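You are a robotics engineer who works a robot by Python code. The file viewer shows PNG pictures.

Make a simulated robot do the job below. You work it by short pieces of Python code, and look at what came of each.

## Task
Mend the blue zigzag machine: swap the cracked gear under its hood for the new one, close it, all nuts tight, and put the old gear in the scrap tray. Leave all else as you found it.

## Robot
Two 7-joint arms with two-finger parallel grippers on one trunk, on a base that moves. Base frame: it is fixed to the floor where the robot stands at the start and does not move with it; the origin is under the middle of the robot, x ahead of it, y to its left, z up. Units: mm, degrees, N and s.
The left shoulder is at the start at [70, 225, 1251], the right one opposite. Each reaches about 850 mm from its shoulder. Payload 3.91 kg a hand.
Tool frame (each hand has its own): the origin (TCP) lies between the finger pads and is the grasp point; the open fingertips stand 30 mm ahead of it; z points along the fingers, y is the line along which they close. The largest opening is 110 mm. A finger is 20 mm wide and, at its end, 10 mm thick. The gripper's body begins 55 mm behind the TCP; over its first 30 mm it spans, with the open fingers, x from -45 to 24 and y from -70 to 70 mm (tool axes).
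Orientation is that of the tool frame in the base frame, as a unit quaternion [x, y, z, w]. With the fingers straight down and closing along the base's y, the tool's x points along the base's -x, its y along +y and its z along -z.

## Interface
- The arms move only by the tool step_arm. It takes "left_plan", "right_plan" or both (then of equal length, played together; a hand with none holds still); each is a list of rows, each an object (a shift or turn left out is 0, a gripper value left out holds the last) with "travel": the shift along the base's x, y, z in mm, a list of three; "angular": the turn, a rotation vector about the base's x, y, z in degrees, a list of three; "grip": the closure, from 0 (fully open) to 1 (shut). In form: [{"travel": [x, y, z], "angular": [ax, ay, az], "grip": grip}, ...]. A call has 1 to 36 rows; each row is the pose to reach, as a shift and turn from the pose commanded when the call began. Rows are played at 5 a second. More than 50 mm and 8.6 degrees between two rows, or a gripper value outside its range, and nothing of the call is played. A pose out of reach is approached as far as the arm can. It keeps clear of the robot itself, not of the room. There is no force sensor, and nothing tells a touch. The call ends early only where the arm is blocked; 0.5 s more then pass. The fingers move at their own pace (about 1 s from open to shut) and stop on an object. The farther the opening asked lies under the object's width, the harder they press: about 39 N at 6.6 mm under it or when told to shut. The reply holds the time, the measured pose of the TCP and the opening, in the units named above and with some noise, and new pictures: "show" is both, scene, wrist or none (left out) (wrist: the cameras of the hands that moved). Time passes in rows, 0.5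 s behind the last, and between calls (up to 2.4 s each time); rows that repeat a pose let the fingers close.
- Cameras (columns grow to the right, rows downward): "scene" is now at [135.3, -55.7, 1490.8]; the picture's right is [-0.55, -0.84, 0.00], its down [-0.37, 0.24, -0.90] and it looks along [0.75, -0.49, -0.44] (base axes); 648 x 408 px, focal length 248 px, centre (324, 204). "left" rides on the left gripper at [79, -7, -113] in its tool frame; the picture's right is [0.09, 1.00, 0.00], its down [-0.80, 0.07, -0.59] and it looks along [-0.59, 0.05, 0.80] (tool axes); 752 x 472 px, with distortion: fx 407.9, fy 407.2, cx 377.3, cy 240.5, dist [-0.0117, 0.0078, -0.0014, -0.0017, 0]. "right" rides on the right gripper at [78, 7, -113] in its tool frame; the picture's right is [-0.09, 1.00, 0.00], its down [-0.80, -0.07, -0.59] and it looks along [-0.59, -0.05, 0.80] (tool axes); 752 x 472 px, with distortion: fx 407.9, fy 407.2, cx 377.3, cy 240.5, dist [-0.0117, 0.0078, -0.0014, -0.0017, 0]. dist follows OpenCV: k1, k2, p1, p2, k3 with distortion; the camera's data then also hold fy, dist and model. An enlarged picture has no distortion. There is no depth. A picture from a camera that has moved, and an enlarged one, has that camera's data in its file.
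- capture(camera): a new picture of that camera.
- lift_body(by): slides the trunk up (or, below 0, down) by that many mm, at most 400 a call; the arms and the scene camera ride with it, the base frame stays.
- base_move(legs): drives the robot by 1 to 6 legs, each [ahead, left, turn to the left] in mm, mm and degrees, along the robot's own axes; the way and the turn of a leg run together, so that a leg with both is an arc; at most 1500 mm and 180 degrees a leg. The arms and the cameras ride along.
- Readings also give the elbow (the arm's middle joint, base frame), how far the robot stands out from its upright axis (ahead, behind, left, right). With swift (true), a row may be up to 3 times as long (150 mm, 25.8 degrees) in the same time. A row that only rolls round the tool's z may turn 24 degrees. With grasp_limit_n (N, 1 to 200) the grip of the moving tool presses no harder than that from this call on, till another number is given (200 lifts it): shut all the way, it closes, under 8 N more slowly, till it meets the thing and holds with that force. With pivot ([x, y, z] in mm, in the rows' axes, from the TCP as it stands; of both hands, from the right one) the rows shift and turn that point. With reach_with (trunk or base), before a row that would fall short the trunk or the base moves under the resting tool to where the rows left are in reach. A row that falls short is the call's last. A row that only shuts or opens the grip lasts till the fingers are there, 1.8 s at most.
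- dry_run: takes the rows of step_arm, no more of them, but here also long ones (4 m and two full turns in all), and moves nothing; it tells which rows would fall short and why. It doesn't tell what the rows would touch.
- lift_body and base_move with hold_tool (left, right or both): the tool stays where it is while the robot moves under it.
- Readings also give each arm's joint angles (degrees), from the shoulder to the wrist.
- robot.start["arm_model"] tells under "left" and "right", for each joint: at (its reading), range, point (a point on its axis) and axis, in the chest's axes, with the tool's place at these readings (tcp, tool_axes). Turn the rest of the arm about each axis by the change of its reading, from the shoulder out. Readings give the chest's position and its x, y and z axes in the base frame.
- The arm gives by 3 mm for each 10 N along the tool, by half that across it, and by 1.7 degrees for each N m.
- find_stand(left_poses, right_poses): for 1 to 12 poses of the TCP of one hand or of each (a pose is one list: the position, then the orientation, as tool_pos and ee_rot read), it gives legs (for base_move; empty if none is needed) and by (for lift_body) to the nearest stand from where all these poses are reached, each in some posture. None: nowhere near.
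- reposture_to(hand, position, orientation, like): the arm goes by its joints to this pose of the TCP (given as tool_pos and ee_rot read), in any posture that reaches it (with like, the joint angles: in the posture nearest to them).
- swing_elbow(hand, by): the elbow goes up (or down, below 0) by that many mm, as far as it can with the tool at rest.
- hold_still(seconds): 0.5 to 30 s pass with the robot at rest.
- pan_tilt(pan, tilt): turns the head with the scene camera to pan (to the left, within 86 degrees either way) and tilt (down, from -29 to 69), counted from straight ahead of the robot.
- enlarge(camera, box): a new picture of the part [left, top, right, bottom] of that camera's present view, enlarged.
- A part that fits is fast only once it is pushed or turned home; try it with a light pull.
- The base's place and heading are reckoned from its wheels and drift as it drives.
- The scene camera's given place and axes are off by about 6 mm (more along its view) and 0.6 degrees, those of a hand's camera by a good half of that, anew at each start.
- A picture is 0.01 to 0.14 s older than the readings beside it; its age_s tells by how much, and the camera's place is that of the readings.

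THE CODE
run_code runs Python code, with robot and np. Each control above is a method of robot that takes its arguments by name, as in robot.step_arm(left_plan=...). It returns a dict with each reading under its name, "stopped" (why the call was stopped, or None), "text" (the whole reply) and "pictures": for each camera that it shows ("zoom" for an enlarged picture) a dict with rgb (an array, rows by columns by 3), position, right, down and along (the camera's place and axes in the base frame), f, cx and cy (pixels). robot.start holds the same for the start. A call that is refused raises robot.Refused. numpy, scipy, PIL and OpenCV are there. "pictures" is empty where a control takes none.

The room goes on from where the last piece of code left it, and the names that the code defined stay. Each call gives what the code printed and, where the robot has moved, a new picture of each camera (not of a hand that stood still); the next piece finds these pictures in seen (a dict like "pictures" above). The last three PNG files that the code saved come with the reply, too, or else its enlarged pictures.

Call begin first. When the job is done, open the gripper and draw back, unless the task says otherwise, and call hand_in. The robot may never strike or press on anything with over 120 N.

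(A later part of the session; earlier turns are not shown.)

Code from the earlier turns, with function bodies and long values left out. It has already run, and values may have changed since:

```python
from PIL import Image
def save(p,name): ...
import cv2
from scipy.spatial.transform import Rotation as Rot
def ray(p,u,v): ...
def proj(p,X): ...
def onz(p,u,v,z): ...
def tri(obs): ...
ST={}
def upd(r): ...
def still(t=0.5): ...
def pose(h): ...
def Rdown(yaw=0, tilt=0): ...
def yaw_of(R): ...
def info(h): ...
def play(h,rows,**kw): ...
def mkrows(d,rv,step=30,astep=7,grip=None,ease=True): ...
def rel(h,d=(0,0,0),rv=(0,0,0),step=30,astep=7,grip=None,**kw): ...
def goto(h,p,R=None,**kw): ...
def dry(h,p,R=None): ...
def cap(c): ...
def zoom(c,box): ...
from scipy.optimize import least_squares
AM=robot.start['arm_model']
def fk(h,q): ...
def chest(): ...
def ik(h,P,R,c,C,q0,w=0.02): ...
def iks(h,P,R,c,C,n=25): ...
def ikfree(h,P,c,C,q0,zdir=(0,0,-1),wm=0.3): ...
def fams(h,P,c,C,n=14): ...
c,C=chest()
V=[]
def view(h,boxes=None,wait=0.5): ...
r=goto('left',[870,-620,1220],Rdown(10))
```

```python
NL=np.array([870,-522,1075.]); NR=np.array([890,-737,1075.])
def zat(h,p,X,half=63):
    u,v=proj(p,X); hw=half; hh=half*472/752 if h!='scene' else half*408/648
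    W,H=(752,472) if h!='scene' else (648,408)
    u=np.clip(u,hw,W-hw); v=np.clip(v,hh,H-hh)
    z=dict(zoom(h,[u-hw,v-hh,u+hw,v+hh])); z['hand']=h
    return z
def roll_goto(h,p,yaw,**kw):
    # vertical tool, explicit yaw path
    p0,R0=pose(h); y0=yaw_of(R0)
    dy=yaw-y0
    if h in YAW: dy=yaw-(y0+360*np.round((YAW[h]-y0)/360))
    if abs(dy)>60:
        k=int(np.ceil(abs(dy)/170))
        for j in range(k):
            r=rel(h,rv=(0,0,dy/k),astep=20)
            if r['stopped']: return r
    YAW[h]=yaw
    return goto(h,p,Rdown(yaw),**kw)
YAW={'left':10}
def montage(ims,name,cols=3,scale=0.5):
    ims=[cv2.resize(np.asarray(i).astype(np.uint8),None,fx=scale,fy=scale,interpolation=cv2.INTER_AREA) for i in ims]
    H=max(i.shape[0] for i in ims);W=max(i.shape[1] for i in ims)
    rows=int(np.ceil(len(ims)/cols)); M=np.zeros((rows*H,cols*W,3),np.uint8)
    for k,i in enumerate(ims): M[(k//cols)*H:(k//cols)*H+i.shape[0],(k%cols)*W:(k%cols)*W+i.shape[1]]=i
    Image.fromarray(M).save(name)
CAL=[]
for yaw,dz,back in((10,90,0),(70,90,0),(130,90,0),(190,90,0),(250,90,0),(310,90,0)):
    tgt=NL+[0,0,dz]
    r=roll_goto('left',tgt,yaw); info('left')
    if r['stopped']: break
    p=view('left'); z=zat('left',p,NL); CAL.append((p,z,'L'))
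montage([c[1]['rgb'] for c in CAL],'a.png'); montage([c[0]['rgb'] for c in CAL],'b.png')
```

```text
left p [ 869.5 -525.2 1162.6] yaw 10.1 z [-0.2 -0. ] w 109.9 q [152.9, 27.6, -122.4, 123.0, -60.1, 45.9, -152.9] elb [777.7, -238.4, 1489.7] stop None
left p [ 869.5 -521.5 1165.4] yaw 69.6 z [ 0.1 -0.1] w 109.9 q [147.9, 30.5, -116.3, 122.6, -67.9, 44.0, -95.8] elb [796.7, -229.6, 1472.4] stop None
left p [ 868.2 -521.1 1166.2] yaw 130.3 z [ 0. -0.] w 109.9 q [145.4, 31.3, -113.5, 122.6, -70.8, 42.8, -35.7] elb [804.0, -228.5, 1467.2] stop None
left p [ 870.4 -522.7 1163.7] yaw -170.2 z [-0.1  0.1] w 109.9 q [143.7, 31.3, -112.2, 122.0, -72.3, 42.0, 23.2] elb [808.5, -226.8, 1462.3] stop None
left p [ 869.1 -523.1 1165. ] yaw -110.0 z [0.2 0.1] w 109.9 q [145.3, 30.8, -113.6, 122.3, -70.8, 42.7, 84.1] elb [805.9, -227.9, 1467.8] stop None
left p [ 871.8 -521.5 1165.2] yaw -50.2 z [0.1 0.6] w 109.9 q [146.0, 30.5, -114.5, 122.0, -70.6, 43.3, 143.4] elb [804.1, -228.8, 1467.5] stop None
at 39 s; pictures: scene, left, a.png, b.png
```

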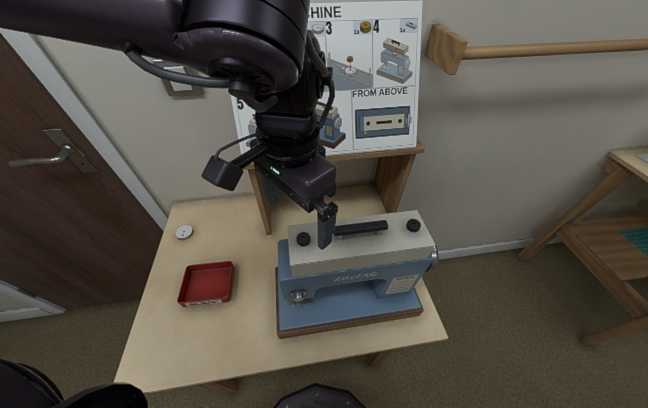

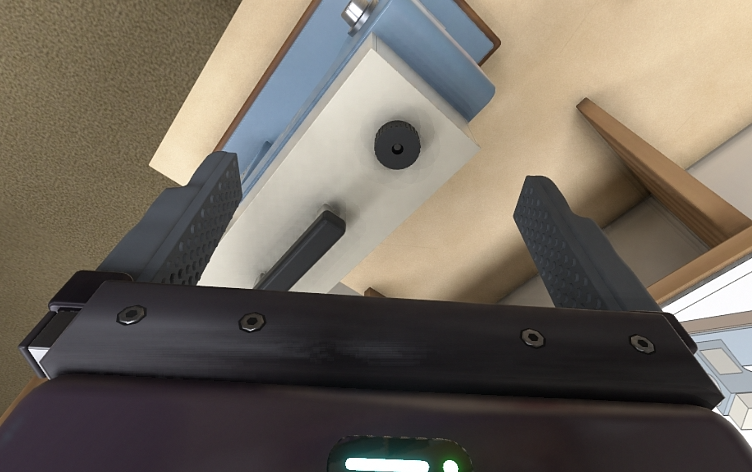

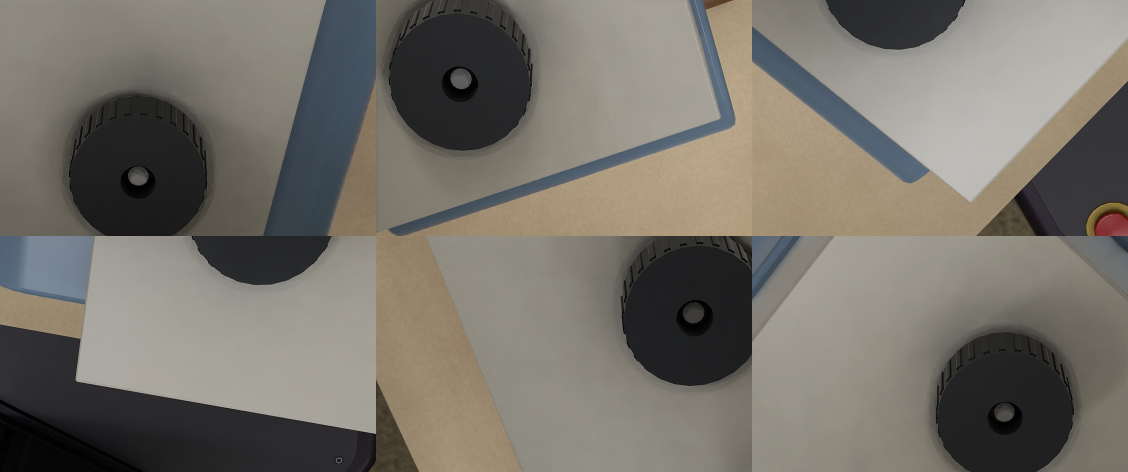

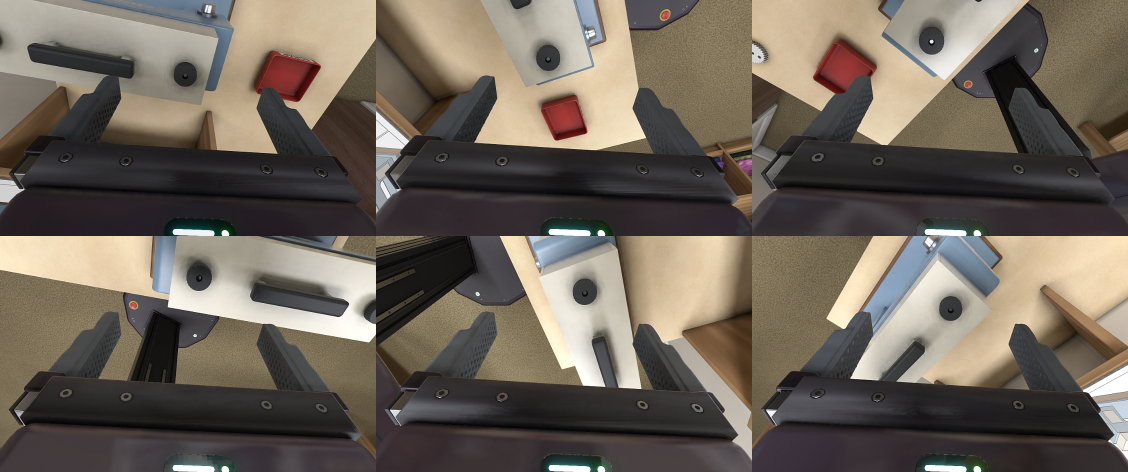

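```python
from scipy import ndimage as ndi
from scipy.optimize import least_squares
HE={'left':np.zeros(6),'right':np.zeros(6),'scene':np.zeros(6)}   # camera-frame shift(mm), rotvec(deg)
def camRt(p,he=None):
    if he is None: he=HE[p.get('hand','scene')]
    R=np.array([p['right'],p['down'],p['along']],float).T
    U,_,Vt=np.linalg.svd(R); R=U@Vt
    return R@Rot.from_rotvec(he[3:],degrees=True).as_matrix(), np.array(p['position'],float)+R@he[:3]
def Kd(p):
    K=np.array([[p['f'],0,p['cx']],[0,p.get('fy',p['f']),p['cy']],[0,0,1.]])
    d=np.array(p['dist'],float) if p.get('dist') is not None else np.zeros(5)
    return K,d
def norm(p,uv):
    K,d=Kd(p); xy=cv2.undistortPoints(np.asarray(uv,float).reshape(-1,1,2),K,d).reshape(-1,2)
    return np.c_[xy,np.ones(len(xy))]
def ray(p,u,v):
    R,t=camRt(p); d=R@norm(p,[[u,v]])[0]; return t,d/np.linalg.norm(d)
def projn(p,X,he=None):
    R,t=camRt(p,he); c=(np.asarray(X,float).reshape(-1,3)-t)@R; K,d=Kd(p)
    return cv2.projectPoints(c,np.zeros(3),np.zeros(3),K,d)[0].reshape(-1,2)
def proj(p,X): return projn(p,X)[0]
def gray(p): return np.asarray(p['rgb']).astype(float).mean(2)
def darkblob(p,uv,rad,n=72):
    # radial subpixel dark->light edge about the blob near uv
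    g=ndi.gaussian_filter(gray(p),0.6); u,v=uv
    yy,xx=np.mgrid[:g.shape[0],:g.shape[1]]
    m=(np.hypot(xx-u,yy-v)<rad*2.0)
    lo,hi=np.percentile(g[m],8),np.percentile(g[m],80)
    b=ndi.binary_opening((g<lo+0.42*(hi-lo))&(np.hypot(xx-u,yy-v)<rad*2.8),iterations=1); b=ndi.binary_fill_holes(b)
    L,k=ndi.label(b); best=None
    for i in range(1,k+1):
        a=(L==i).sum(); cy,cx=ndi.center_of_mass(L==i)
        if a>rad*rad*1.2:
            s=np.hypot(cx-u,cy-v)
            if best is None or s<best[0]: best=(s,i,cx,cy)
    _,i,cx,cy=best; B=(L==i).astype(float); pts=[]
    for a in np.linspace(0,2*np.pi,n,endpoint=False):
        s=np.arange(0,rad*2,0.1); X=cx+s*np.cos(a);Y=cy+s*np.sin(a)
        bb=ndi.map_coordinates(B,[Y,X],order=1); j=np.max(np.nonzero(bb>0.5)[0])
        w=max(2.,rad*0.05); ss=s[j]+np.arange(-w,w,0.05); X=cx+ss*np.cos(a);Y=cy+ss*np.sin(a)
        if X.min()<2 or Y.min()<2 or X.max()>g.shape[1]-3 or Y.max()>g.shape[0]-3: continue
        gg=np.gradient(ndi.map_coordinates(g,[Y,X],order=3)); wt=np.clip(gg-0.5*gg.max(),0,None)
        if wt.sum()<=0: continue
        e=(wt*ss).sum()/wt.sum(); pts.append((cx+e*np.cos(a),cy+e*np.sin(a)))
    return np.array(pts)
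def cylres(p,nrm,c,zt,zb,r,he=None):
    R,t=camRt(p,he); D=nrm@R.T
    a=t[:2]+D[:,:2]*((zt-t[2])/D[:,2])[:,None]; b=t[:2]+D[:,:2]*((zb-t[2])/D[:,2])[:,None]
    e=b-a; s=np.clip(((c-a)*e).sum(1)/((e*e).sum(1)+1e-9),0,1)
    return np.linalg.norm(a+e*s[:,None]-c,axis=1)-r
uvs=[(370,149),(343,117),(359,78),(398,81),(417,111),(397,146)]
OB=[]
for (p,z,_),uv in zip(CAL,uvs):
    e=darkblob(p,uv,24); OB.append((p,norm(p,e)))
def f(x): return np.concatenate([cylres(p,n,x[:2],x[2],x[3],x[4],np.zeros(6)) for p,n in OB])
s=least_squares(f,[886,-522,1075,1060,12],loss='soft_l1',f_scale=0.2); print(s.x,np.std(s.fun))
NL=s.x[:3].copy()
```

```text
[ 892.11 -528.08 1051.48 1050.77   15.19] 2.124921034634396
at 39 s; pictures: none, as the robot has not moved
```

```python
print(tri([(c[0],*uv) for c,uv in zip(CAL,uvs)]))
def f(x): return np.r_[np.concatenate([cylres(p,n,x[:2],x[2],x[2]-14,x[3],np.r_[x[4:10]]) for p,n in OB]),x[4:7]/3*1.0,x[7:10]/0.4*1.0]
s=least_squares(f,[886,-522,1075,12,0,0,0,0,0,0]); print(s.x,np.std(s.fun))
ims=[]
for (p,n),uv in zip(OB,uvs):
    e=darkblob(p,uv,24); x0,y0=uv[0]-40,uv[1]-40
    im=cv2.resize(np.asarray(p['rgb'])[y0:y0+80,x0:x0+80].astype(np.uint8),None,fx=4,fy=4,interpolation=cv2.INTER_CUBIC)
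    for u,v in e: cv2.circle(im,(int((u-x0+.5)*4),int((v-y0+.5)*4)),1,(255,0,0),-1)
    ims.append(im)
montage(ims,'a.png',scale=1)
for p,z,_ in CAL:
    R=p['tR'].as_matrix(); print(R.T@(p['position']-p['tp']), (R.T@np.array([p['right'],p['down'],p['along']]).T).T.ravel())
print({k:v for k,v in CAL[0][1].items() if k!='rgb'})
```

```text
(array([ 891.79, -527.97, 1051.6 ]), [2.22, 2.36, 3.17, 1.79, 1.55, 1.37])
[ 871.97 -525.17 1274.52    0.97    0.02   60.83   42.65   -0.35   -0.02    0.02] 1.2871731719777064
[  78.18   -8.06 -113.19] [ 0.09  1.    0.   -0.8   0.07 -0.59 -0.59  0.05  0.8 ]
[  79.9    -8.57 -114.79] [ 0.09  1.   -0.   -0.8   0.07 -0.59 -0.59  0.05  0.8 ]
[  81.64   -6.28 -112.  ] [ 0.09  1.   -0.   -0.8   0.07 -0.59 -0.59  0.05  0.8 ]
[  79.41   -5.59 -113.43] [ 0.09  1.   -0.   -0.8   0.07 -0.59 -0.59  0.05  0.81]
[  78.86   -4.83 -112.5 ] [ 0.09  1.    0.   -0.8   0.07 -0.59 -0.59  0.05  0.8 ]
[  77.83   -8.61 -111.86] [ 0.09  1.   -0.   -0.8   0.07 -0.6  -0.59  0.05  0.8 ]
{'position': array([ 796. , -546.9, 1275.4]), 'right': array([-0.26,  0.97, -0.  ]), 'down': array([0.78, 0.21, 0.59]), 'along': array([ 0.57,  0.15, -0.81]), 'f': 2425.0, 'cx': 317.5, 'cy': 886.4, 'age_s': 0.046, 'hand': 'left'}
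at 39 s; pictures: a.png
```

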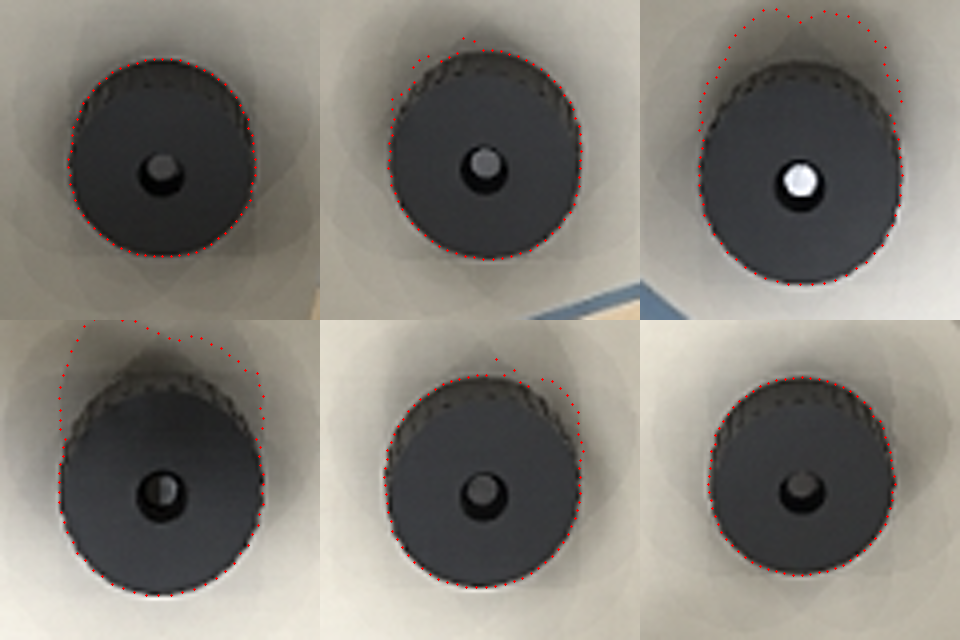

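```python
for i in range(8):
    r=still(0.5); rc=robot.capture(camera='left'); p=rc['pictures']['left']
    e=darkblob(p,(397,146),24)
    print(r['left_tool_pos'],r['left_ee_rot'],p['position'],np.round(p['along'],4).tolist(),np.round(e[len(e)//8:3*len(e)//8].mean(0),2),r['chest position'],r['robot x, y, heading'])
print(rc.keys())
```

```text
[872.3, -521.6, 1165.0] [0.425, 0.905, 0.004, -0.003] [ 816.2 -468.3 1277.5] [0.4189, -0.4146, -0.8079] [397.72 166.42] [493.3, -521.7, 1251.4] [487.8, -521.7, -15.4]
[872.3, -521.6, 1165.0] [0.425, 0.905, 0.004, -0.003] [ 816.2 -468.2 1277.5] [0.4189, -0.4146, -0.8078] [397.78 166.46] [493.2, -521.7, 1251.4] [487.8, -521.7, -15.4]
[872.2, -521.6, 1165.0] [0.425, 0.905, 0.004, -0.003] [ 816.2 -468.2 1277.5] [0.4189, -0.4146, -0.8078] [397.85 166.46] [493.2, -521.7, 1251.4] [487.8, -521.7, -15.4]
[872.2, -521.6, 1165.0] [0.425, 0.905, 0.004, -0.003] [ 816.2 -468.2 1277.5] [0.4189, -0.4146, -0.8078] [397.82 166.48] [493.2, -521.7, 1251.4] [487.8, -521.7, -15.4]
[872.2, -521.6, 1165.0] [0.425, 0.905, 0.004, -0.003] [ 816.2 -468.2 1277.5] [0.4189, -0.4146, -0.8079] [397.85 166.51] [493.2, -521.7, 1251.4] [487.8, -521.7, -15.4]
[872.2, -521.6, 1165.0] [0.425, 0.905, 0.004, -0.003] [ 816.2 -468.2 1277.5] [0.4189, -0.4146, -0.8078] [397.82 166.47] [493.2, -521.7, 1251.4] [487.8, -521.7, -15.4]
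[872.3, -521.6, 1165.0] [0.425, 0.905, 0.004, -0.003] [ 816.2 -468.2 1277.5] [0.4189, -0.4146, -0.8078] [397.82 166.46] [493.2, -521.7, 1251.4] [487.8, -521.7, -15.4]
[872.2, -521.6, 1165.0] [0.425, 0.905, 0.004, -0.003] [ 816.2 -468.2 1277.5] [0.4189, -0.4146, -0.8079] [397.82 166.48] [493.2, -521.7, 1251.4] [487.8, -521.7, -15.4]
dict_keys(['stopped', 'text', 'taken', 'pictures'])
at 43 s; pictures: scene
```

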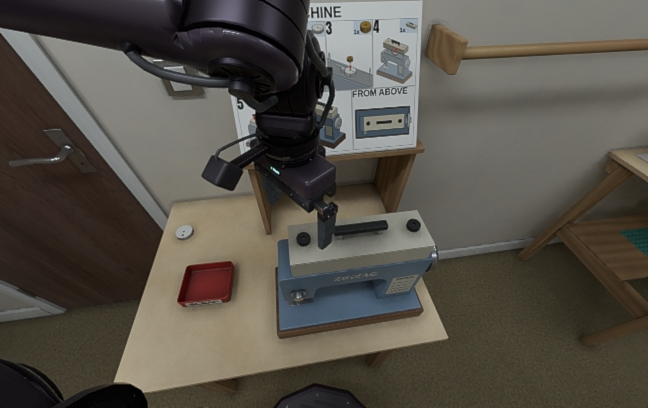

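```python
def probe(tag):
    r=still(0.5); p=cap('left'); p['hand']='left'
    e=darkblob(p,(397,146),24); ee=e[(e[:,1]>e[:,1].mean()-3)]
    # circle fit on lower part
    A_=np.c_[2*ee,np.ones(len(ee))]; c_=np.linalg.lstsq(A_,(ee**2).sum(1),rcond=None)[0]
    tp,tR=pose('left')
    print(tag,tp,p['position'],tR.inv().apply(p['position']-tp),'px',c_[:2],'nut',onz(p,c_[0],c_[1],1055)[:2],'ch',r['chest position'])
probe('0')
for d in ([5,0,0],[-5,0,0],[0,5,0],[0,-5,0],[0,0,20],[0,0,-20],[1,0,0],[1,0,0],[-1,0,0],[-1,0,0]):
    rel('left',d); probe(str(d))
rel('left',rv=(0,0,-60),astep=20);rel('left',rv=(0,0,60),astep=20);probe('roll')
rel('left',(0,100,50));rel('left',(0,-100,-50));probe('far')
```

```text
0 [ 872.2 -521.6 1165. ] [ 816.2 -468.2 1277.5] [  77.85   -8.46 -111.86] px [396.72 145.92] nut [ 891.86 -526.46] ch [493.2, -521.7, 1251.4]
[5, 0, 0] [ 877.1 -519.5 1164. ] [ 821.6 -468.2 1277.4] [  75.92   -9.42 -112.78] px [389.99 140.22] nut [ 892.16 -526.72] ch [493.2, -521.7, 1251.4]
[-5, 0, 0] [ 871.3 -520.4 1164. ] [ 815.7 -466.7 1278.1] [  77.84   -7.96 -113.46] px [395.76 146.62] nut [ 891.3  -526.01] ch [493.2, -521.7, 1251.4]
[0, 5, 0] [ 871.4 -517.5 1163. ] [ 816.1 -462.9 1277.8] [  78.34   -7.15 -114.15] px [391.32 151.44] nut [ 891.72 -525.79] ch [493.2, -521.7, 1251.4]
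[0, -5, 0] [ 871.  -520.3 1165. ] [ 816.4 -466.3 1277.2] [  77.41   -7.01 -111.55] px [397.23 146.98] nut [ 892.56 -524.54] ch [493.3, -521.8, 1251.4]
[0, 0, 20] [ 868.2 -520.2 1183.4] [ 815.3 -467.6 1296.9] [  75.06   -6.49 -113.01] px [396.42 135.37] nut [ 892.42 -526.05] ch [491.9, -521.3, 1252.1]
[0, 0, -20] [ 870.  -521.1 1163.4] [ 815.6 -467.9 1277.2] [  76.48   -7.26 -113.31] px [398.66 147.33] nut [ 892.84 -526.19] ch [491.4, -520.7, 1250.8]
[1, 0, 0] [ 870.6 -522.4 1164.8] [ 816.3 -468.  1277. ] [  77.33   -6.42 -111.7 ] px [397.45 145.54] nut [ 891.77 -525.78] ch [491.4, -520.7, 1250.8]
[1, 0, 0] [ 872.5 -520.4 1164.5] [ 816.6 -466.6 1277.4] [  77.89   -8.03 -112.4 ] px [395.14 145.48] nut [ 891.43 -524.95] ch [491.4, -520.8, 1250.8]
[-1, 0, 0] [ 872.5 -520.4 1164.5] [ 816.7 -466.5 1277.4] [  77.9    -7.89 -112.4 ] px [395.09 145.5 ] nut [ 891.54 -524.87] ch [491.4, -520.7, 1250.8]
[-1, 0, 0] [ 872.  -520.8 1165.5] [ 816.3 -467.7 1278.8] [  77.23   -8.32 -112.81] px [396.4  146.26] nut [ 892.09 -526.77] ch [491.5, -520.7, 1250.8]
roll [ 870.4 -520.6 1163.9] [ 816.4 -465.4 1278.1] [  77.25   -5.68 -114.04] px [395.96 145.33] nut [ 892.57 -525.17] ch [491.5, -520.7, 1250.6]
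far [ 871.  -521.5 1164.8] [ 815.9 -466.9 1276.7] [  77.48   -7.06 -111.74] px [398.18 144.54] nut [ 892.08 -525.1 ] ch [492.2, -521.9, 1252.1]
at 60 s; pictures: scene
```

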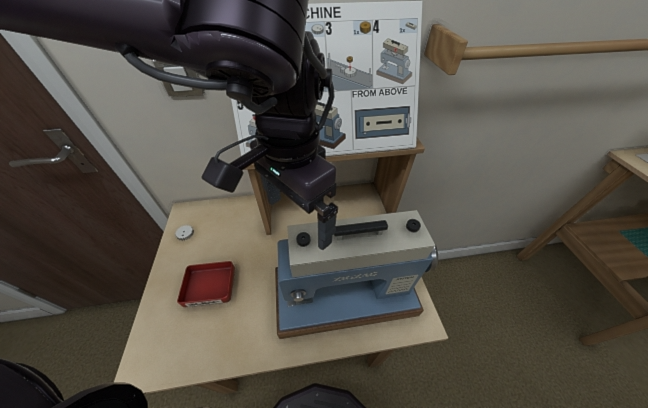

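```python
CMD={'left':[np.array([871.2,-520.8,1164.4]),pose('left')[1]],'right':list(pose('right'))}
LOG={'left':[],'right':[]}
def logit(h):
    p,R=pose(h); LOG[h].append(np.r_[p-CMD[h][0],(R*CMD[h][1].inv()).as_rotvec(degrees=True)])
def recenter(h,n=12):
    m=np.mean(LOG[h][-n:],0); print('recenter',h,m,'sd',np.std(LOG[h][-n:],0))
    CMD[h]=[CMD[h][0]+m[:3],Rot.from_rotvec(m[3:],degrees=True)*CMD[h][1]]; LOG[h]=[]
def reset(h): CMD[h]=list(pose(h)); LOG[h]=[]
def play(h,rows,**kw):
    r=upd(robot.step_arm(**{h+'_plan':rows},**kw))
    if r['stopped']:
        print('STOPPED',r['stopped']); reset(h)
    else:
        l=rows[-1]; CMD[h]=[CMD[h][0]+np.array(l.get('travel',[0,0,0]),float),Rot.from_rotvec(l.get('angular',[0,0,0]),degrees=True)*CMD[h][1]]
        logit(h)
    return r
def goto(h,p,R=None,**kw):
    p0,R0=CMD[h]
    rv=(0,0,0) if R is None else (R*R0.inv()).as_rotvec(degrees=True)
    return rel(h,np.array(p,float)-p0,rv,**kw)
def roll(h,dy,astep=20,dz=0,**kw):
    # about the tool's own axis; dy>0 is anticlockwise from above for a hand that points down
    k=int(np.ceil(abs(dy)/175))
    for j in range(k):
        ax=-CMD[h][1].as_matrix()[:,2]
        r=rel(h,d=ax*dz/k,rv=ax*dy/k,astep=astep,**kw)
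        if r['stopped']: break
    return r
def uyaw(h):
    y=yaw_of(CMD[h][1]); ref=ST[h+'_joint angles'][6]+166 if h=='left' else YAW.get(h,0)
    return y+360*np.round((ref-y)/360)
def roll_goto(h,p,yaw,tilt=0,**kw):
    dy=yaw-uyaw(h)
    if abs(dy)>40:
        r=roll(h,dy)
        if r['stopped']: return r
    YAW[h]=yaw
    return goto(h,p,Rdown(yaw,tilt),**kw)
def grip(h,w,n=1,**kw): return play(h,[{'grip':float(np.clip(1-w/110,0,1))}]*n,**kw)
def circ(c,r,a): return np.c_[c[0]+r*np.cos(a),c[1]+r*np.sin(a),np.full(len(a),c[2])]
def edges(p,P3,N3,pol,win,g=None,minq=1.0):
    # search along projected normals; pol=+1: brighter outward, -1: darker outward, 0: any
    if g is None: g=ndi.gaussian_filter(gray(p),1.0)
    a=projn(p,P3); b=projn(p,P3+N3*0.1); n=b-a; sc=np.linalg.norm(n,axis=1)/0.1; n/=np.linalg.norm(n,axis=1)[:,None]
    out=[];idx=[]
    for i in range(len(a)):
        w=max(2,win*sc[i]); s=np.arange(-w,w,0.2); X=a[i,0]+s*n[i,0];Y=a[i,1]+s*n[i,1]
        if X.min()<1 or Y.min()<1 or X.max()>g.shape[1]-2 or Y.max()>g.shape[0]-2: continue
        gg=np.gradient(ndi.map_coordinates(g,[Y,X],order=1))/0.2
        gg=ndi.gaussian_filter1d(gg,3); gg=np.abs(gg) if pol==0 else gg*pol
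        j=np.argmax(gg)
        if gg[j]<minq or j<2 or j>len(s)-3: continue
        lo=j;hi=j
        while lo>0 and gg[lo-1]>0.6*gg[j]: lo-=1
        while hi<len(s)-1 and gg[hi+1]>0.6*gg[j]: hi+=1
        wt=gg[lo:hi+1]-0.6*gg[j]; e=(wt*s[lo:hi+1]).sum()/wt.sum()
        out.append(a[i]+e*n[i]); idx.append(i)
    return np.array(out).reshape(-1,2),np.array(idx,int)
def backz(p,uv,z):
    R,t=camRt(p); D=norm(p,uv)@R.T; return t+D*((z-t[2])/D[:,2])[:,None]
def fitdisc(p,c0,rings,wins=(3,1.2,0.6),freez=True,show=None):
    # rings: list of (radius, dz, polarity, half-arc about the far side in deg[, centre of arc]) ; horizontal circles
    c=np.array(c0,float); g=ndi.gaussian_filter(gray(p),1.0); R,t=camRt(p)
    for win in wins:
        far=np.arctan2(c[1]-t[1],c[0]-t[0]); E=[]
        for rg in rings:
            r,dz,pol,arc=rg[:4]; off=rg[4] if len(rg)>4 else 0
            a=far+np.radians(off+np.linspace(-arc,arc,int(arc/2)+4))
            e,_=edges(p,circ(c+[0,0,dz],r,a),np.c_[np.cos(a),np.sin(a),0*a],pol,min(win,r*0.6),g,0.3)
            if len(e)>3: E.append((e,r,dz))
        def f(x):
            z=x[2] if freez else c0[2]
            return np.concatenate([np.linalg.norm(backz(p,e,z+dz)[:,:2]-x[:2],axis=1)-r for e,r,dz in E]+[[1e-4*(x[2]-c0[2])]])
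        s=least_squares(f,c,loss='soft_l1',f_scale=0.1); c=s.x
    if show is not None:
        im=np.asarray(p['rgb']).astype(np.uint8).copy()
        for e,r,dz in E:
            for u,v in projn(p,circ(c+[0,0,dz],r,np.linspace(0,6.283,60))): cv2.circle(im,(int(round(u)),int(round(v))),1,(0,255,0),-1)
            for u,v in e: cv2.circle(im,(int(round(u)),int(round(v))),1,(255,0,0),-1)
        show.append(im)
    return c,np.median(np.abs(s.fun))
NL=np.array([892,-527,1055.])
grip('left',64)
roll_goto('left',NL+[0,0,70],310); info('left')
p=view('left'); z=zat('left',p,NL); sh=[]
print(fitdisc(z,NL,[(15,0,1,85)],show=sh)); Image.fromarray(sh[0]).save('a.png')
```

```text
left p [ 891.2 -527.  1124.4] yaw -50.0 z [-0.1  0. ] w 64.1 q [140.3, 29.3, -118.0, 120.6, -67.0, 36.4, 143.3] elb [821.1, -240.2, 1454.5] stop None
(array([ 899.99, -533.7 , 1031.66]), np.float64(0.03258580686740942))
at 62 s; pictures: scene, left, a.png
```

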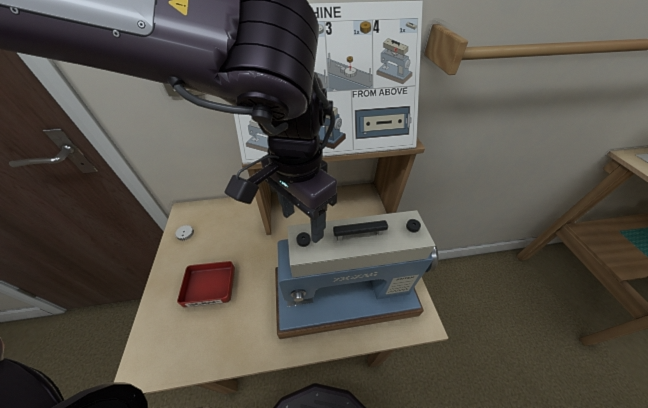

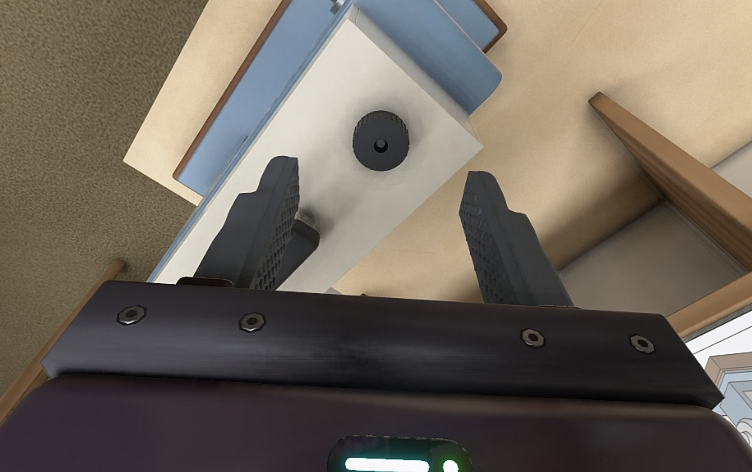

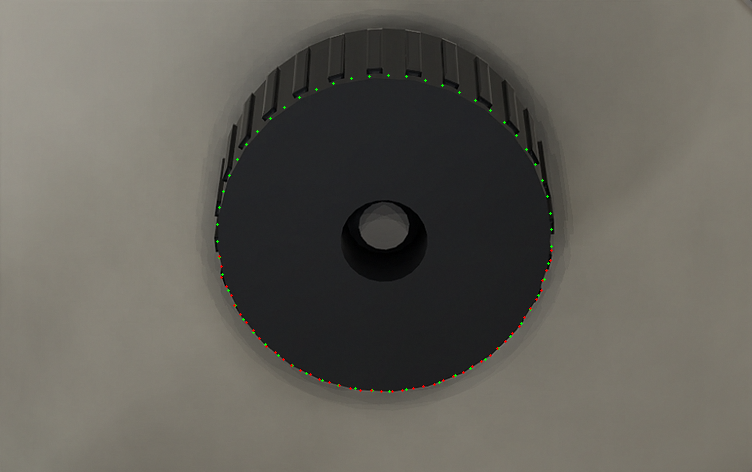

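```python
NL=np.array([891.,-526.5,1058.]); RN=13.0
def nutfit(z,c0,show=None,r=None):
    r=r or RN
    c,_=fitdisc(z,c0,[(r,0,1,80)],wins=(5,2.5),freez=False)
    return fitdisc(z,c,[(r,0,1,85),(r*0.253,0,1,70)],wins=(1.2,0.7,0.5),show=show)
CV=[]
def calview(h,X):
    p=view(h); z=zat(h,p,X); z['tp'],z['tR']=pose(h); z['cmd']=list(CMD[h]); CV.append(z); return z
plan=[(310,0,60,0),(310,0,150,0),(250,0,150,0),(250,0,60,0),(190,0,60,0),(190,0,150,0),(130,0,150,0),(130,0,60,0),(70,0,60,0),(70,0,150,0),(10,0,150,0),(10,0,60,0)]
for yaw,tilt,dz,_ in plan:
    r=roll_goto('left',NL+[0,0,dz],yaw,tilt)
    if r['stopped']: break
    calview('left',NL)
recenter('left',20)
sh=[]
for z in CV:
    print(nutfit(z,NL,sh))
montage(sh,'a.png',cols=4,scale=0.4)
```

```text
recenter left [-0.34 -0.07  0.13  0.16  0.05  0.1 ] sd [1.15 0.61 1.21 0.18 0.14 0.19]
(array([ 892.44, -526.87, 1058.58]), np.float64(0.034275236702486334))
(array([ 893.9 , -526.79, 1057.68]), np.float64(0.04087029092578298))
(array([ 892.69, -527.99, 1058.41]), np.float64(0.035821806647925))
(array([ 892.66, -529.08, 1057.68]), np.float64(0.03513656392677822))
(array([ 890.74, -529.84, 1056.79]), np.float64(0.0350659820827488))
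(array([ 889.58, -530.35, 1058.53]), np.float64(0.037654131000613766))
(array([ 888.28, -528.2 , 1059.64]), np.float64(0.0379716908897747))
(array([ 888.52, -529.03, 1058.  ]), np.float64(0.03608534615845871))
(array([ 889.49, -526.35, 1057.98]), np.float64(0.037801874992091644))
(array([ 888.23, -527.72, 1057.16]), np.float64(0.03793669104059405))
(array([ 890.31, -525.4 , 1058.46]), np.float64(0.037901910994663446))
(array([ 890.53, -526.31, 1058.13]), np.float64(0.03527886950407022))
at 85 s; pictures: scene, left, a.png
```

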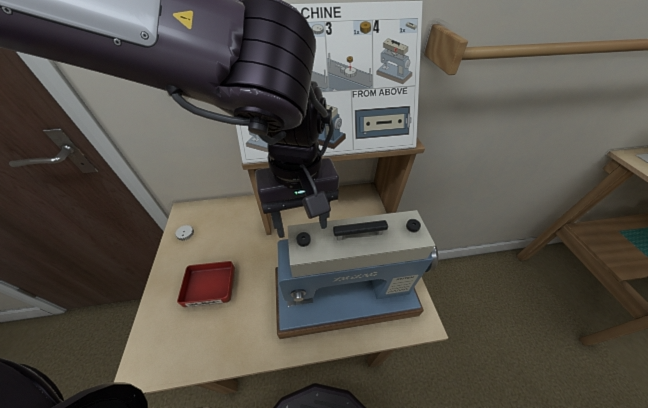

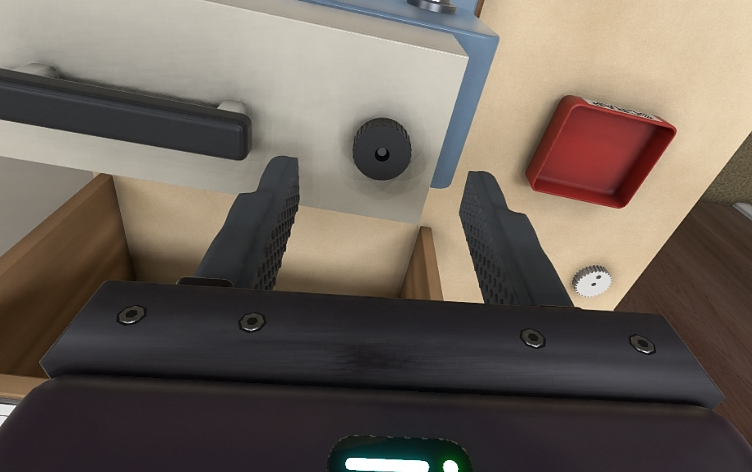

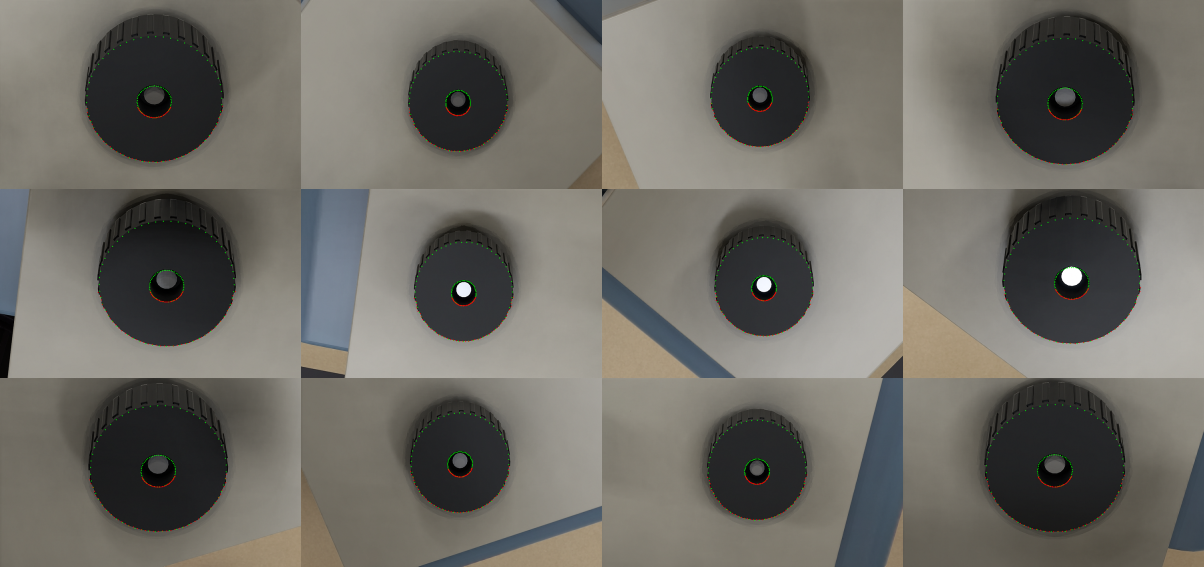

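```python
def tiltview(h,X,yaw,ty,tx,dist,off=(0,0)):
    R=Rdown(yaw)*Rot.from_euler('y',ty,degrees=True)*Rot.from_euler('x',tx,degrees=True)
    P=np.array(X)-R.apply([off[0],off[1],dist])
    t=dry(h,P,R)
    if 'every row' not in t: print('skip',yaw,ty,tx,t[:90]); return
    r=goto(h,P,R)
    if not r['stopped']: calview(h,X)
NL=np.array([890.6,-527.8,1058.])
goto('left',NL+[0,0,100],Rdown(20))
for a in [(20,22,0,90),(20,-20,0,90),(20,0,0,100,(0,60)),(20,0,0,100,(0,-60))]: tiltview('left',NL,*a)
roll_goto('left',NL+[0,0,100],100)
for a in [(100,22,0,90),(100,-20,0,90),(100,0,18,100),(100,0,-18,100)]: tiltview('left',NL,*a)
roll_goto('left',NL+[0,0,100],190)
for a in [(190,22,0,90),(190,-20,0,90),(190,0,0,100,(0,60)),(190,0,0,100,(0,-60))]: tiltview('left',NL,*a)
roll_goto('left',NL+[0,0,100],280)
for a in [(280,22,0,90),(280,-20,0,90),(280,0,18,100),(280,0,-18,100)]: tiltview('left',NL,*a)
roll_goto('left',NL+[0,0,100],280)
def solvehe(h,CVs,X0):
    XC=[]
    for z in CVs:
        c,e=nutfit(z,X0); R,t=camRt(z)
        if e<0.08: XC.append((z,R.T@(c-t)))
        else: print('bad',e)
    def f(x):
        o=[]
        for z,xc in XC:
            R,t=camRt(z,x[3:9]); o.append((R@(xc*x[9])+t-x[:3])/0.6)
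        return np.r_[np.concatenate(o),x[3:6]/3,x[6:9]/0.4,(x[9]-1)/0.01]
    s=least_squares(f,np.r_[X0,HE[h],1]); cov=np.linalg.inv(s.jac.T@s.jac)
    print('X',s.x[:3],'he',s.x[3:9],'scale',s.x[9],'sd',np.sqrt(np.diag(cov)),'rms',np.std(s.fun[:-7].reshape(-1,3),0)*0.6)
    return s
s=solvehe('left',CV,NL)
```

```text
bad 0.08139594189719279
bad 0.08889899230594622
bad 0.09053090316607637
X [ 890.69 -527.39 1059.15] he [-0.57  0.51 -1.63  0.04 -0.57  0.29] scale 1.000994837771013 sd [0.12 0.12 0.6  0.67 0.83 0.78 0.18 0.18 0.21 0.  ] rms [0.61 0.76 0.7 ]
at 133 s; pictures: scene, left, 257_zoom.png, 262_zoom.png, 267_zoom.png
```

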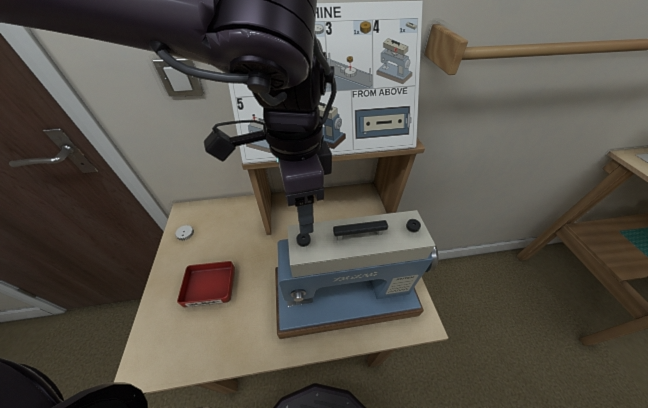

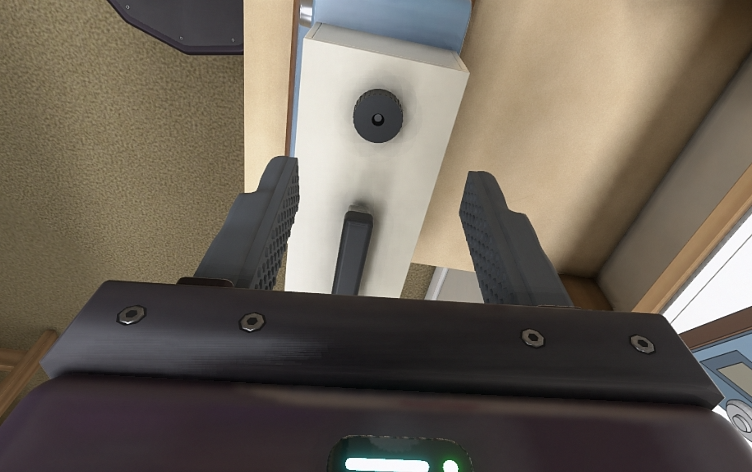

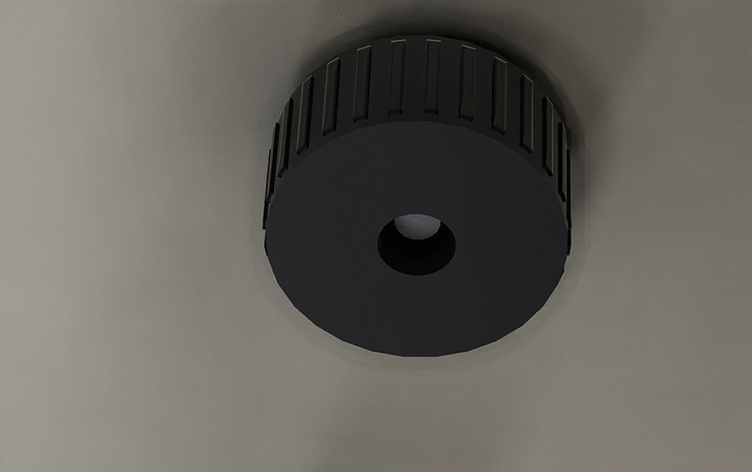

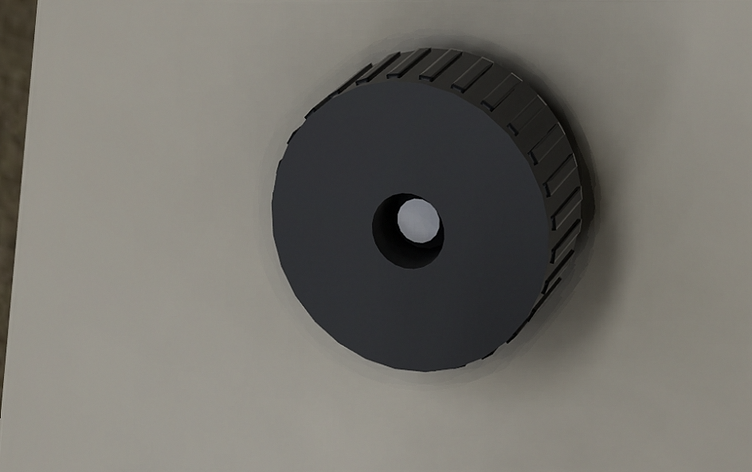

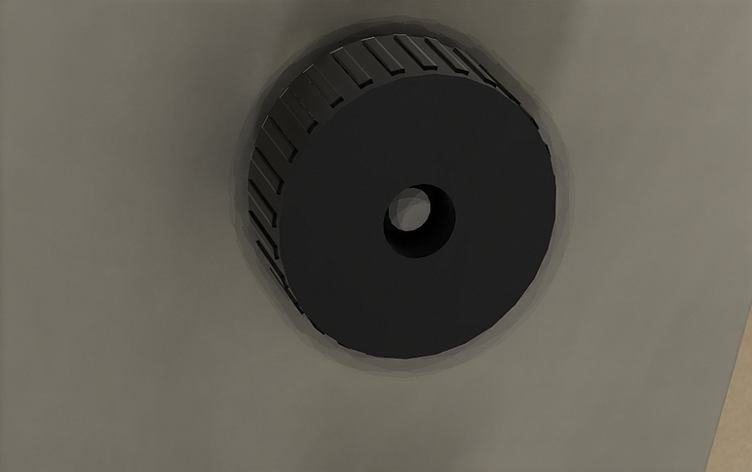

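```python
HE['left']=s.x[3:9].copy(); NL=s.x[:3].copy()
def camtool(h,CVs):
    T=[];Q=[]
    for z in CVs:
        R,t=camRt(z,np.zeros(6)); T.append(z['tR'].inv().apply(t-z['tp'])); Q.append((z['tR'].inv()*Rot.from_matrix(R)))
    Qm=Rot.concatenate(Q).mean()
    print(np.mean(T,0),np.std(T,0),np.round(Qm.as_matrix().T,4).tolist(),np.std([(q*Qm.inv()).as_rotvec(degrees=True) for q in Q],0))
    return Qm.as_matrix(),np.mean(T,0)
CT={'left':camtool('left',CV)}
def toolpose(p):
    # the tool pose that goes with the picture's camera reading
    R,t=camRt(p,np.zeros(6)); Rc,tc=CT[p['hand']]; Rt=R@Rc.T; return Rt,t-Rt@tc
def intool(p,X):
    Rt,tt=toolpose(p); return Rt.T@(np.array(X)-tt)
print('cmd err',np.mean([toolpose(z)[1]-z['cmd'][0] for z in CV[12:]],0),np.std([toolpose(z)[1]-z['cmd'][0] for z in CV[12:]],0))
print('cmd rot err',np.mean([(Rot.from_matrix(toolpose(z)[0])*z['cmd'][1].inv()).as_rotvec(degrees=True) for z in CV[12:]],0))
recenter('left',30)
# overlay of nut model in the oblique view
z=CV[-3]; c,e=nutfit(z,NL)
def overlay(p,curves,name=None,col=(0,255,0)):
    im=np.asarray(p['rgb']).astype(np.uint8).copy()
    for k,C in enumerate(curves):
        cl=[(0,255,0),(255,0,0),(0,200,255),(255,255,0),(255,0,255)][k%5]
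        for u,v in projn(p,C):
            if abs(u)<5e3 and abs(v)<5e3: cv2.circle(im,(int(round(u)),int(round(v))),1,cl,-1)
    if name: Image.fromarray(im).save(name)
    return im
AA=np.linspace(0,2*np.pi,60)
overlay(z,[circ(c,13,AA),circ(c-[0,0,12],13,AA),circ(c-[0,0,14],13,AA),circ(c-[0,0,3],2,AA[::3])],'a.png')
roll_goto('left',[895,-640,1200],184.7); info('left')
PH=view('left')
```

```text
[  78.63   -6.86 -113.  ] [1.45 1.44 0.85] [[0.0881, 0.9961, -0.0], [-0.801, 0.0709, -0.5945], [-0.5921, 0.0524, 0.8041]] [0.11 0.09 0.07]
cmd err [ 1.09 -0.99 -0.12] [0.72 1.07 0.92]
cmd rot err [ 0.14  0.01 -0.02]
recenter left [0.22 0.07 0.3  0.12 0.03 0.01] sd [1.12 0.93 1.02 0.2  0.25 0.13]
left p [ 895.9 -639.5 1199.9] yaw -175.1 z [-0.4  0.3] w 64.1 q [146.8, 6.9, -117.7, 97.4, -63.2, 53.5, 19.4] elb [788.0, -349.0, 1495.7] stop None
at 137 s; pictures: scene, left, a.png
```

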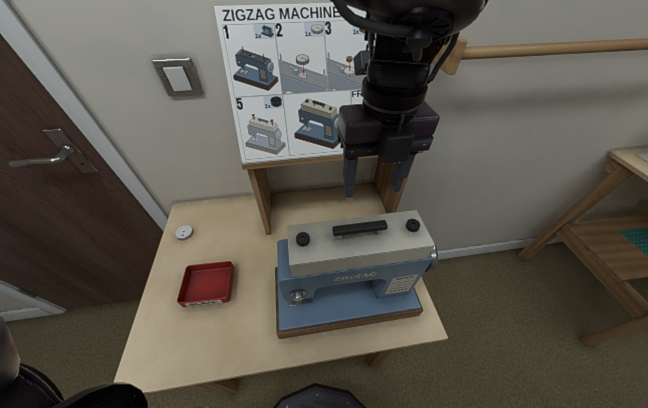

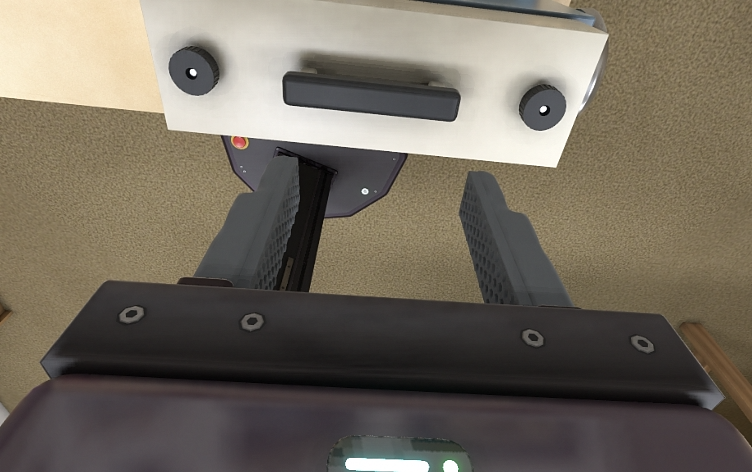

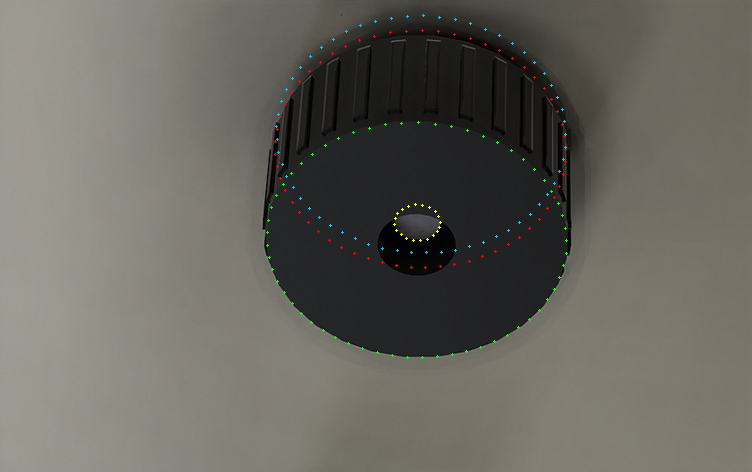

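```python
BIAS={'left':np.array([0.9,-1.05,-0.4]),'right':np.zeros(3)}
CMD['left'][0]=CMD['left'][0]+BIAS['left']; LOG['left']=[]
def logit(h):
    p,R=pose(h); LOG[h].append(np.r_[p+BIAS[h]-CMD[h][0],(R*CMD[h][1].inv()).as_rotvec(degrees=True)])
def reset(h):
    p,R=pose(h); CMD[h]=[p+BIAS[h],R]; LOG[h]=[]
for n,uv in dict(c1=(168,129),c2=(557,167),c3=(607,33),nr=(543,110),nl=(192,73)).items(): print(n,onz(PH,*uv,1047.3 if n[0]=='c' else 1059))
NR=onz(PH,543,110,1059)
V0=V[0]
for n,a,b in [('hFL',(283,104),(421,125)),('hFR',(458,122),(268,98))]: print(n,tri([(PH,*a),(V0,*b)]))
cs=[]
for yaw in (185,275,185,95,20):
    roll_goto('left',NR+[0,0,65],yaw); p=view('left'); z=zat('left',p,NR); c,e=nutfit(z,NR); cs.append(c); print(c,e); z['tp'],z['tR']=pose('left'); 
NR=np.mean(cs,0); print(NR, np.linalg.norm(NR-NL), np.degrees(np.arctan2(NR[0]-NL[0],NL[1]-NR[1])))
info('left')
```

```text
c1 [ 848.7  -502.93 1047.3 ]
c2 [ 866.63 -773.89 1047.3 ]
c3 [ 953.2  -766.33 1047.3 ]
nr [ 906.88 -742.27 1059.  ]
nl [ 892.69 -527.47 1059.  ]
hFL (array([ 886.42, -585.28, 1067.48]), [2.09, 2.09])
hFR (array([ 893.66, -689.51, 1068.7 ]), [0.04, 0.04])
[ 905.1  -744.31 1058.82] 0.04157032235693969
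[ 904.84 -743.42 1058.8 ] 0.039693481787860696
[ 905.98 -742.23 1059.97] 0.03527228470096766
[ 904.87 -742.8  1058.67] 0.033837139775562575
[ 904.75 -743.15 1058.96] 0.03770675495448961
[ 905.11 -743.18 1059.04] 216.26682001563094 3.8223691585723505
left p [ 905.6 -742.3 1124.7] yaw 20.4 z [0.2 0.2] w 64.1 q [139.7, -13.2, -126.5, 82.3, -44.8, 53.4, -132.8] elb [782.0, -454.5, 1464.3] stop None
at 148 s; pictures: scene, left, 288_zoom.png, 293_zoom.png, 298_zoom.png
```

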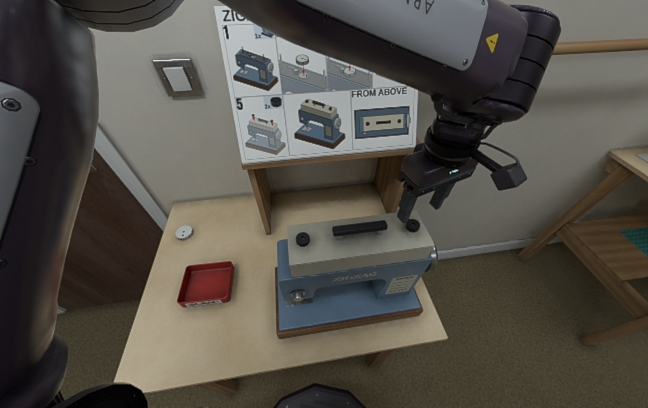

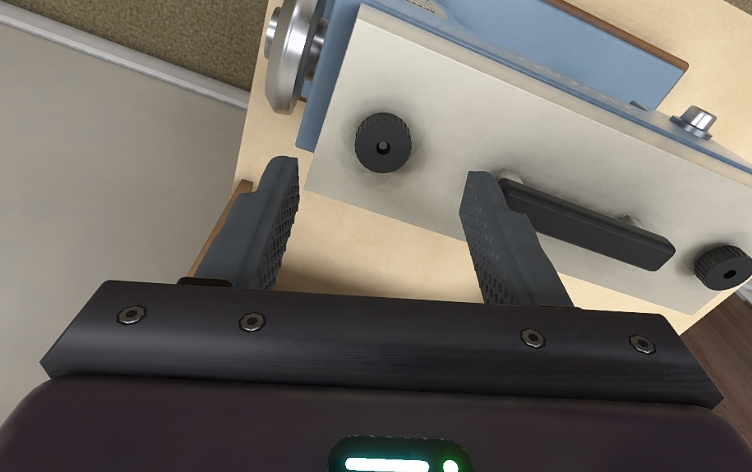

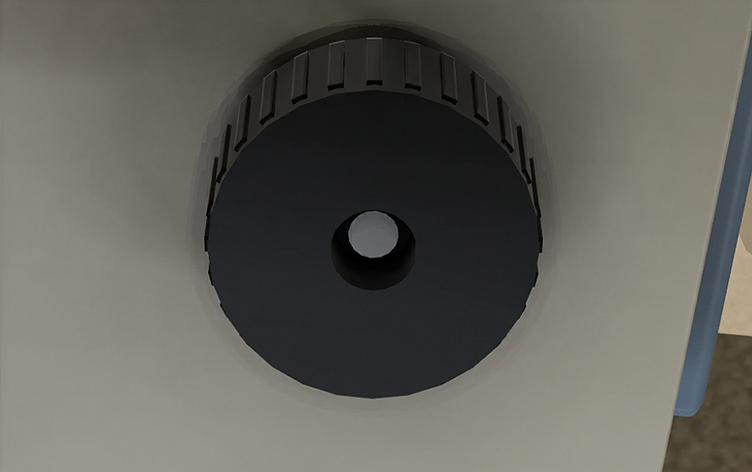

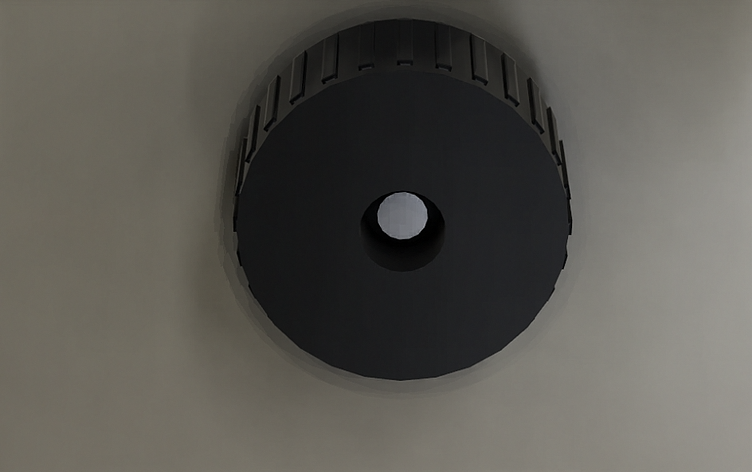

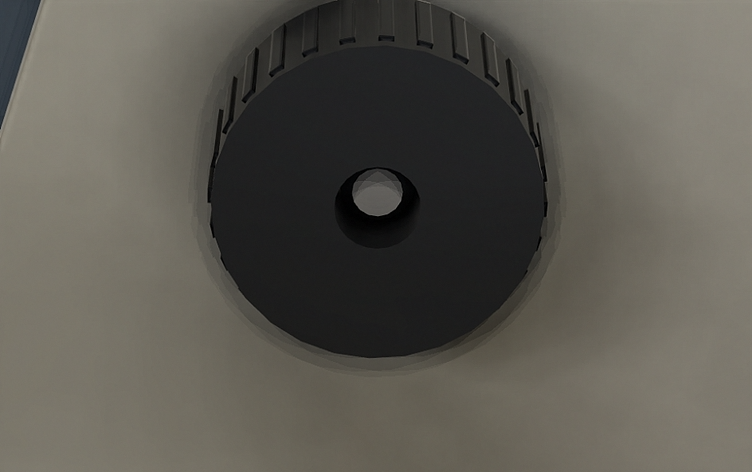

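```python
def Rside(az,pitch=0):
    z=np.array([np.cos(np.radians(az))*np.cos(np.radians(pitch)),np.sin(np.radians(az))*np.cos(np.radians(pitch)),-np.sin(np.radians(pitch))])
    y=np.cross(z,[0,0,1.]); y/=np.linalg.norm(y); x=np.cross(y,z)
    return Rot.from_matrix(np.c_[x,y,z])
c,C=chest()
for P,az in (([722,-843,1041],50),([760,-900,1041],62),([700,-1000,1120],50)):
    print(P,az,Rside(az).as_matrix()[:,0])
    for m,q,e in iks('right',P,Rside(az),c,C,n=16)[:4]: print('  %.0f'%m,np.round(q),np.round(e))
```

```text
[722, -843, 1041] 50 [-0.  0.  1.]
  18 [  20.  108.  -85.  126.   41.   52. -117.] [  400. -1030.  1319.]
  17 [  48.  109. -105.  127.   28.   54. -122.] [  362. -1018.  1301.]
  17 [  51.  109. -107.  127.   26.   54. -123.] [  358. -1016.  1299.]
  17 [  55.  110. -110.  127.   24.   55. -124.] [  352. -1014.  1295.]
[760, -900, 1041] 62 [0. 0. 1.]
  36 [  12.   99.  -63.  108.   39.   67. -104.] [  423. -1044.  1282.]
  36 [  19.   99.  -69.  108.   36.   68. -105.] [  418. -1043.  1280.]
  35 [  55.   99.  -99.  109.   22.   69. -113.] [  396. -1037.  1266.]
  35 [  55.   99.  -99.  109.   22.   69. -113.] [  396. -1037.  1266.]
[700, -1000, 1120] 50 [-0.  0.  1.]
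  30 [  69.  117. -106.  107.   35.   77.  -91.] [ 316. -990. 1291.]
  29 [  56.  114. -102.  105.   55.   74.  -79.] [  339. -1003.  1306.]
  16 [ 44. 112. -96. 103.  68.  72. -72.] [  360. -1013.  1316.]
  10 [ 37. 111. -91. 102.  74.  70. -69.] [  372. -1018.  1321.]
at 148 s; pictures: none, as the robot has not moved
```

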